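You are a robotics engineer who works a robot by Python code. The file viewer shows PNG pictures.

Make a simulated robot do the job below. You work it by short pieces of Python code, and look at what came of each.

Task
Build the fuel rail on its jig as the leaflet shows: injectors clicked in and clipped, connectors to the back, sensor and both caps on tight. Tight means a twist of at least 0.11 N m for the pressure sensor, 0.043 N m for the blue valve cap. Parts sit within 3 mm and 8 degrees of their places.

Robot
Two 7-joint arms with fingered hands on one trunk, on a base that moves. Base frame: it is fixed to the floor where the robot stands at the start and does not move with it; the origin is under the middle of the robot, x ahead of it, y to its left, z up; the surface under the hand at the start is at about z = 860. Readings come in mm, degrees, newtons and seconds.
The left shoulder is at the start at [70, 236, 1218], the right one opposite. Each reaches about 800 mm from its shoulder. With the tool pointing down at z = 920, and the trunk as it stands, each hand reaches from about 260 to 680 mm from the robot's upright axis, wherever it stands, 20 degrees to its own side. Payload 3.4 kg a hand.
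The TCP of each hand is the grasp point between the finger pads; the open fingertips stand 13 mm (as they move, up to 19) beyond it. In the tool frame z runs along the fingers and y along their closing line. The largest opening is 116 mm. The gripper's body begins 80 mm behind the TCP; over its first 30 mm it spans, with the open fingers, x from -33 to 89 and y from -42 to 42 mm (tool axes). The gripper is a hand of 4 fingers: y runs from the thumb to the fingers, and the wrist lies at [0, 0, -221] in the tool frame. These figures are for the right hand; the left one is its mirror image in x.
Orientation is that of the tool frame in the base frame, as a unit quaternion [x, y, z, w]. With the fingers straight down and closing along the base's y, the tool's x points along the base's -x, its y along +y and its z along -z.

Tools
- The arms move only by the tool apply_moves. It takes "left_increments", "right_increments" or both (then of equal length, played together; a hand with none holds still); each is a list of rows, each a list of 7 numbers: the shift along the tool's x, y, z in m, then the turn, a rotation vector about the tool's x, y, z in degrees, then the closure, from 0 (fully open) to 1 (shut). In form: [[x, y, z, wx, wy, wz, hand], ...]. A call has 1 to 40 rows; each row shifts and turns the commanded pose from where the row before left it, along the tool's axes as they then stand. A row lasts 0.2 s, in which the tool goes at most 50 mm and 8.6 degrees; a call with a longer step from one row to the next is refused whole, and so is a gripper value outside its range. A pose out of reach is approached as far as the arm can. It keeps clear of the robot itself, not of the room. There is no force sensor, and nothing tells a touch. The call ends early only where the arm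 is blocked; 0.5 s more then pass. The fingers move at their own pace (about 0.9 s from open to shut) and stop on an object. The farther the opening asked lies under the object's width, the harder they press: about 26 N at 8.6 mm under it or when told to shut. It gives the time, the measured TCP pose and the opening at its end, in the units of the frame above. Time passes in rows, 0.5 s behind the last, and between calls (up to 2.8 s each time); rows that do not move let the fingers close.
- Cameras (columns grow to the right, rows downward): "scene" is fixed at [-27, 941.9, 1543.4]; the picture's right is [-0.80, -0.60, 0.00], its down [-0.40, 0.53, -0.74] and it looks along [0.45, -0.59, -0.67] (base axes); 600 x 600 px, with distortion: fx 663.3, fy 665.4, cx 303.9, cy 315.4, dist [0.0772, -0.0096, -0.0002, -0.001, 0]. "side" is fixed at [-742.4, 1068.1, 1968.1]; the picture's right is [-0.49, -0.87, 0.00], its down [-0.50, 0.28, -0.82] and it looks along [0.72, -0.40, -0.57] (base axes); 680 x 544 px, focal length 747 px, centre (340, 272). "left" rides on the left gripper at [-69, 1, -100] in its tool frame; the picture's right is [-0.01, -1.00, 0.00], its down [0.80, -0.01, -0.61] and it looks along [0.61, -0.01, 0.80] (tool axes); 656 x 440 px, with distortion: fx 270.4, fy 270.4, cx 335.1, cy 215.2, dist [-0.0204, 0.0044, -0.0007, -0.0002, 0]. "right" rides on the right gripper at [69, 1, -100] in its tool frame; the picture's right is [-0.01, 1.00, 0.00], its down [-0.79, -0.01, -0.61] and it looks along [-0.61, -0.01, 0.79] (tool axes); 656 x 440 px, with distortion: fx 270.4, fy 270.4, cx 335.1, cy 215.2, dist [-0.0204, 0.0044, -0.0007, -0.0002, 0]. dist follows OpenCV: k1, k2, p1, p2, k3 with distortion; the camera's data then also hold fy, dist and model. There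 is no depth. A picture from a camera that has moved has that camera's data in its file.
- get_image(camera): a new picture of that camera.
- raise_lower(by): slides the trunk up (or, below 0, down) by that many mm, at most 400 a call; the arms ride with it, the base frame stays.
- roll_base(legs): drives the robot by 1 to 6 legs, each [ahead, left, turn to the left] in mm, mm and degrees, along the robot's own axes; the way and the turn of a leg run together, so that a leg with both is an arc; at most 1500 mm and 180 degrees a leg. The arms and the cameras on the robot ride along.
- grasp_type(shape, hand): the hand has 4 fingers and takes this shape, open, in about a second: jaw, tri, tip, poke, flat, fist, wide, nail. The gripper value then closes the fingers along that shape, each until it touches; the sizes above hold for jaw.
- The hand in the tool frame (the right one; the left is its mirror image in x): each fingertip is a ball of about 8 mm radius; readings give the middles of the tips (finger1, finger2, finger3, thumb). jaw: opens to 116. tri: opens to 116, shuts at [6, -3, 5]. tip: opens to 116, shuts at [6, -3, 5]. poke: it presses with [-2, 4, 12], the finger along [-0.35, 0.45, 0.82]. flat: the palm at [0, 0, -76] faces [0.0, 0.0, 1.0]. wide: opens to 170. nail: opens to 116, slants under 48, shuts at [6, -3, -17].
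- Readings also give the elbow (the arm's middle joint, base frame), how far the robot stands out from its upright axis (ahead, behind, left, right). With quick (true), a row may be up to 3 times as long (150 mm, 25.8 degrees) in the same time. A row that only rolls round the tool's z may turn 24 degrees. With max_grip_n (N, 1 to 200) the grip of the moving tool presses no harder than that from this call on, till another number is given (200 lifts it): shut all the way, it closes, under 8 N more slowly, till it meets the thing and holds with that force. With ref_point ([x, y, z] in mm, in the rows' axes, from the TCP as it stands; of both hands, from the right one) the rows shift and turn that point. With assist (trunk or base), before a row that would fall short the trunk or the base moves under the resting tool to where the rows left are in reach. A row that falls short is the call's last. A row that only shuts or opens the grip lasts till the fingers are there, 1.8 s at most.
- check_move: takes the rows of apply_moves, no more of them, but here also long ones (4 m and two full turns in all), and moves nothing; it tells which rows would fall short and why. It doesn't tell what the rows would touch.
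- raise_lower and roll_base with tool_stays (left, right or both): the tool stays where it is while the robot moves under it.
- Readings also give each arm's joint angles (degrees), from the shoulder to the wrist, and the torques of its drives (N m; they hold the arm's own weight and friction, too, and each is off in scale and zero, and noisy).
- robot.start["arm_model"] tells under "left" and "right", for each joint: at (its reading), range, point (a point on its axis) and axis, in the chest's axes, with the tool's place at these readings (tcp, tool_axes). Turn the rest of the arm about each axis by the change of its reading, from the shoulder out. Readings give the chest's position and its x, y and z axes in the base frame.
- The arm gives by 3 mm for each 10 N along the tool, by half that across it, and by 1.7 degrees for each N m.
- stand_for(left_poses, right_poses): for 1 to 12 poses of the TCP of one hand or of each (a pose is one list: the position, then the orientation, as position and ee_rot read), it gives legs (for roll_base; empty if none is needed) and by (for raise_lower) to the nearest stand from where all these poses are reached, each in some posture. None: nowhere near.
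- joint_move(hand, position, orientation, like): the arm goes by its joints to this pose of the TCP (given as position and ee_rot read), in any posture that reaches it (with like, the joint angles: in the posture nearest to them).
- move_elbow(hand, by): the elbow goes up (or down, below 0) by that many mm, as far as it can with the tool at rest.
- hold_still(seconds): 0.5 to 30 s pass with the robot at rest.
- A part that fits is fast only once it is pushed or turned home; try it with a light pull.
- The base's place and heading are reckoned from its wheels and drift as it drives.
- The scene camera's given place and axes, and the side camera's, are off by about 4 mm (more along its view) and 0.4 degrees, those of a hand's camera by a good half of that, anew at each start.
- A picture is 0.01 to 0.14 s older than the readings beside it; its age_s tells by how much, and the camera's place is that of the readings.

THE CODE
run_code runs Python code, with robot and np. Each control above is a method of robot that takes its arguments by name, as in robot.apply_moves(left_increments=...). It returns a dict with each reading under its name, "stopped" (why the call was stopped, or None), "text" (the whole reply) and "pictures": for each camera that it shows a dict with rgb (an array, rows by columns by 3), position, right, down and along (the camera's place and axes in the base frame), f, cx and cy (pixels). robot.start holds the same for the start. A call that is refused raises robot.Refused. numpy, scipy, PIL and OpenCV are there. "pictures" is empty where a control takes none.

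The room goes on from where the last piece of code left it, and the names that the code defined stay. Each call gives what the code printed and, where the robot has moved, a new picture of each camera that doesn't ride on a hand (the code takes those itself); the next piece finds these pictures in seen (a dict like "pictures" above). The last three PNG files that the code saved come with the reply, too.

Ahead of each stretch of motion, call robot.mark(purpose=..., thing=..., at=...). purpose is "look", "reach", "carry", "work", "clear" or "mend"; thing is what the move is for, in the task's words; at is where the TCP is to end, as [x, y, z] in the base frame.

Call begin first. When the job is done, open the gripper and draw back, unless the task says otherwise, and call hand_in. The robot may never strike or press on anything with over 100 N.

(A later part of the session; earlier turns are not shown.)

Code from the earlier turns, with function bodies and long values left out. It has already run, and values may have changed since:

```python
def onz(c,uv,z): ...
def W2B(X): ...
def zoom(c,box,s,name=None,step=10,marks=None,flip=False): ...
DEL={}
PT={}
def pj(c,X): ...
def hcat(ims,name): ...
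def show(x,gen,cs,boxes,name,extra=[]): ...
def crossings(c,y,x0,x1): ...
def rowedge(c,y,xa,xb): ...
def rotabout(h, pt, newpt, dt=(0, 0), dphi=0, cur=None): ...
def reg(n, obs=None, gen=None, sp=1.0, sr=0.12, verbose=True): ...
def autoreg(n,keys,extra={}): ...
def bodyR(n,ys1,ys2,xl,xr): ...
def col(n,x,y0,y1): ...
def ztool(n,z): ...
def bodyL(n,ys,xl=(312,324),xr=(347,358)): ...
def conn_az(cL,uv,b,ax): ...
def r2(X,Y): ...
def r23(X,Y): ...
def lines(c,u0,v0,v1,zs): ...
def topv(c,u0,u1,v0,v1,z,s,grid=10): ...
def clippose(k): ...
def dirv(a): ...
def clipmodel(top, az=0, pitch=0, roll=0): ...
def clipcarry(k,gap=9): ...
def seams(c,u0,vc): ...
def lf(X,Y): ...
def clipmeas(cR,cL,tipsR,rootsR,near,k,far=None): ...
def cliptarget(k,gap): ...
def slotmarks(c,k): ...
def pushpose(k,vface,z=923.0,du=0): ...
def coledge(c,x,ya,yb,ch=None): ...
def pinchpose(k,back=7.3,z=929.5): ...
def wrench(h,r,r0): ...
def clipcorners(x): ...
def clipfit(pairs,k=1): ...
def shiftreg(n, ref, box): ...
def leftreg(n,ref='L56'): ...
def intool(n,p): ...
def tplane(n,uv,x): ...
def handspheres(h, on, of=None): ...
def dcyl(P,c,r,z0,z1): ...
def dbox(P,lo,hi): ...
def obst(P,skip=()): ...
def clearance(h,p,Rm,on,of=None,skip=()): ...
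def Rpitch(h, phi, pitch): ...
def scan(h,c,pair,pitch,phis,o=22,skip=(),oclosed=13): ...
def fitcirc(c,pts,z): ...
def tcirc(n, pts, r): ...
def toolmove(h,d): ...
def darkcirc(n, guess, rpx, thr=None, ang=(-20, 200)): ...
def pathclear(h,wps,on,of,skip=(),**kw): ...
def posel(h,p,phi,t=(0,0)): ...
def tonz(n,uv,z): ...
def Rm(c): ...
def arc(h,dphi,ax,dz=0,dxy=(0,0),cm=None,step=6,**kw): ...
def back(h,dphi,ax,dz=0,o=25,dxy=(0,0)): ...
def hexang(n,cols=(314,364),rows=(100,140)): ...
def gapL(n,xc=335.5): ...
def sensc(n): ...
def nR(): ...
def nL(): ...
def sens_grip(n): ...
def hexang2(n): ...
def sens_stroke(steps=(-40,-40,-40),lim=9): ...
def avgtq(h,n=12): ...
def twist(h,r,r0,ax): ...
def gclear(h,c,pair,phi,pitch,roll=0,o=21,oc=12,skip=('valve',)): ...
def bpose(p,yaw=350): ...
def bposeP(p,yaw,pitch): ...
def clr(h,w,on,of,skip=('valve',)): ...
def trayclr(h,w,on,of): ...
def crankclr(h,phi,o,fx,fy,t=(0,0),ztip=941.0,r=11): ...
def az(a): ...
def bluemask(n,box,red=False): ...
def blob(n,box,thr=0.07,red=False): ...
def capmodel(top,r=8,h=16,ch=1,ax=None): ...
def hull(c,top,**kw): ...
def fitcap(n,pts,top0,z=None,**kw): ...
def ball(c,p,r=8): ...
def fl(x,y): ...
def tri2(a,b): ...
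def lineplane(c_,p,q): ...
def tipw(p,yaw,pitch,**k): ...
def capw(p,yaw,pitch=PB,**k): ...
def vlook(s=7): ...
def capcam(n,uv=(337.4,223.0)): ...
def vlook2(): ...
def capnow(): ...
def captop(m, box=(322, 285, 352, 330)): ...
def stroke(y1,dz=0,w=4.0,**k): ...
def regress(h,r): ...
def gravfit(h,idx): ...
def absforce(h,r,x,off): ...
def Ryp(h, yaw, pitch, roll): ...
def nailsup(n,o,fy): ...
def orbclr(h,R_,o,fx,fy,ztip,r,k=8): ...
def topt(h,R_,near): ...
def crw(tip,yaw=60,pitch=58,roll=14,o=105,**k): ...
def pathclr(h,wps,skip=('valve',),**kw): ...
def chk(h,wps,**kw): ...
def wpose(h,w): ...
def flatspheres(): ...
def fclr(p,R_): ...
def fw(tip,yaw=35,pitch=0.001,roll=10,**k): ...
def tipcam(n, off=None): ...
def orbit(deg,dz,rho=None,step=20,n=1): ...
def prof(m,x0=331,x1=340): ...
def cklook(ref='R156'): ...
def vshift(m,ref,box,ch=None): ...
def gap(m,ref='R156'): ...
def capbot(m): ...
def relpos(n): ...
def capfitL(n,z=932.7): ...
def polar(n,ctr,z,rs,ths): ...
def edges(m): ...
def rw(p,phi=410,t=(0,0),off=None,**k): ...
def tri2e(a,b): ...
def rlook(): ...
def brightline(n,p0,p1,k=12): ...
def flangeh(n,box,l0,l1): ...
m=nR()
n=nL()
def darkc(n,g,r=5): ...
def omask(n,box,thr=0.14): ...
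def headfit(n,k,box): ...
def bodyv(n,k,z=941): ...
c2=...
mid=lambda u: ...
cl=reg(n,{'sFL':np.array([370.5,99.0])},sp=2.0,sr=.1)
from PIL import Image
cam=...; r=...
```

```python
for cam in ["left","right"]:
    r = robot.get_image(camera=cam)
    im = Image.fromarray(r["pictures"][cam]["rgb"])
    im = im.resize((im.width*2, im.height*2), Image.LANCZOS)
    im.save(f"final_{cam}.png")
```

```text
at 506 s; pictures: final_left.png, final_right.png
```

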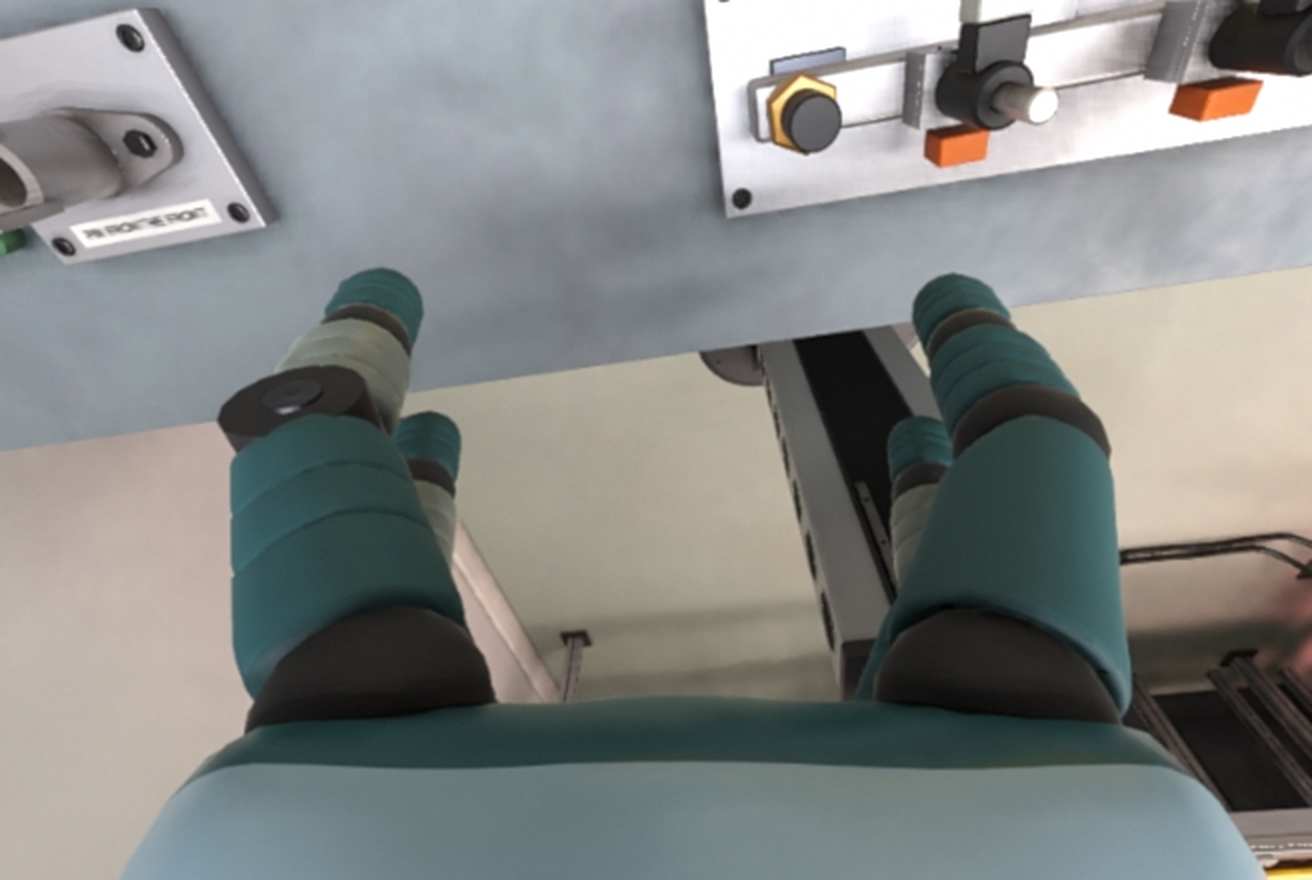

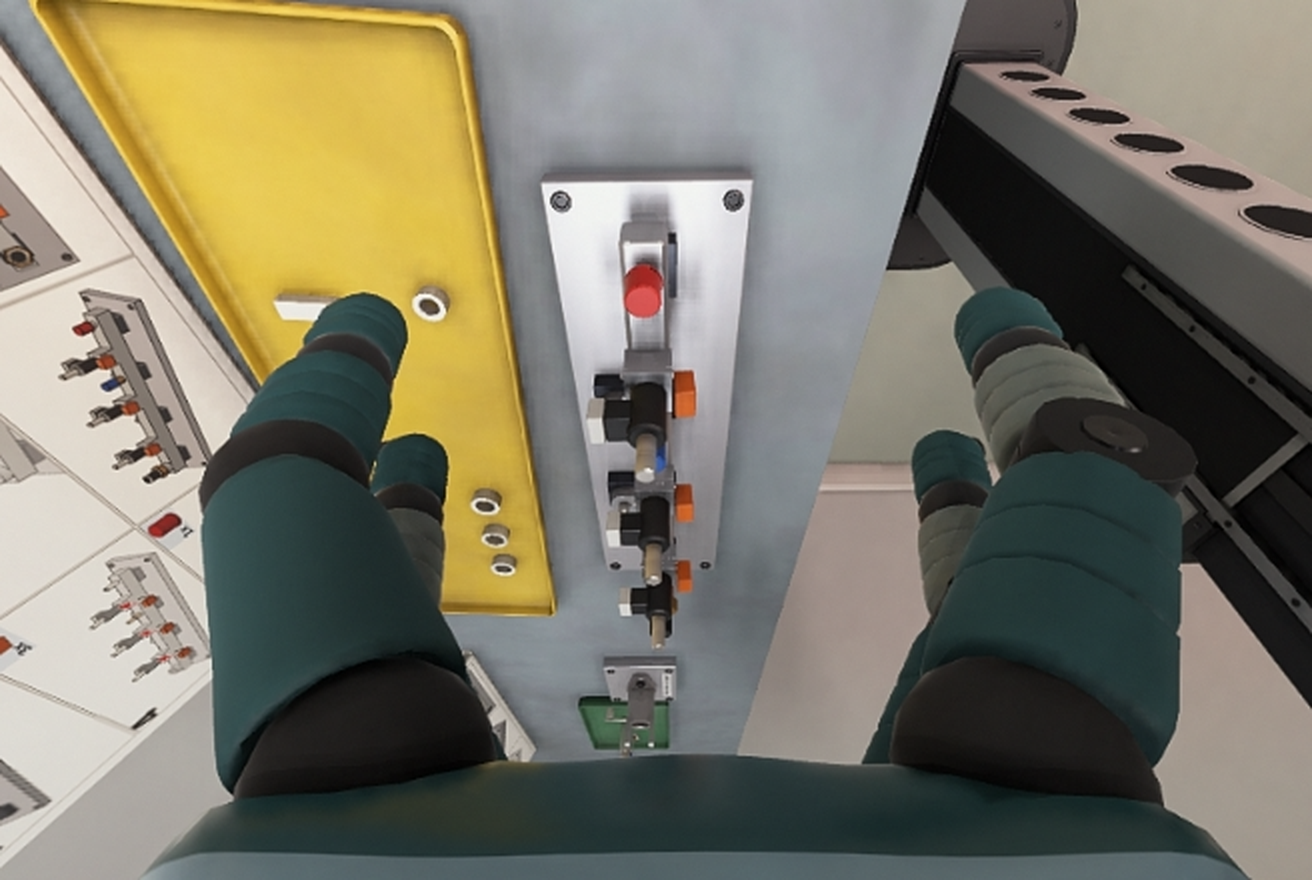

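Request:
hand_in()

```text
Handed in.
```

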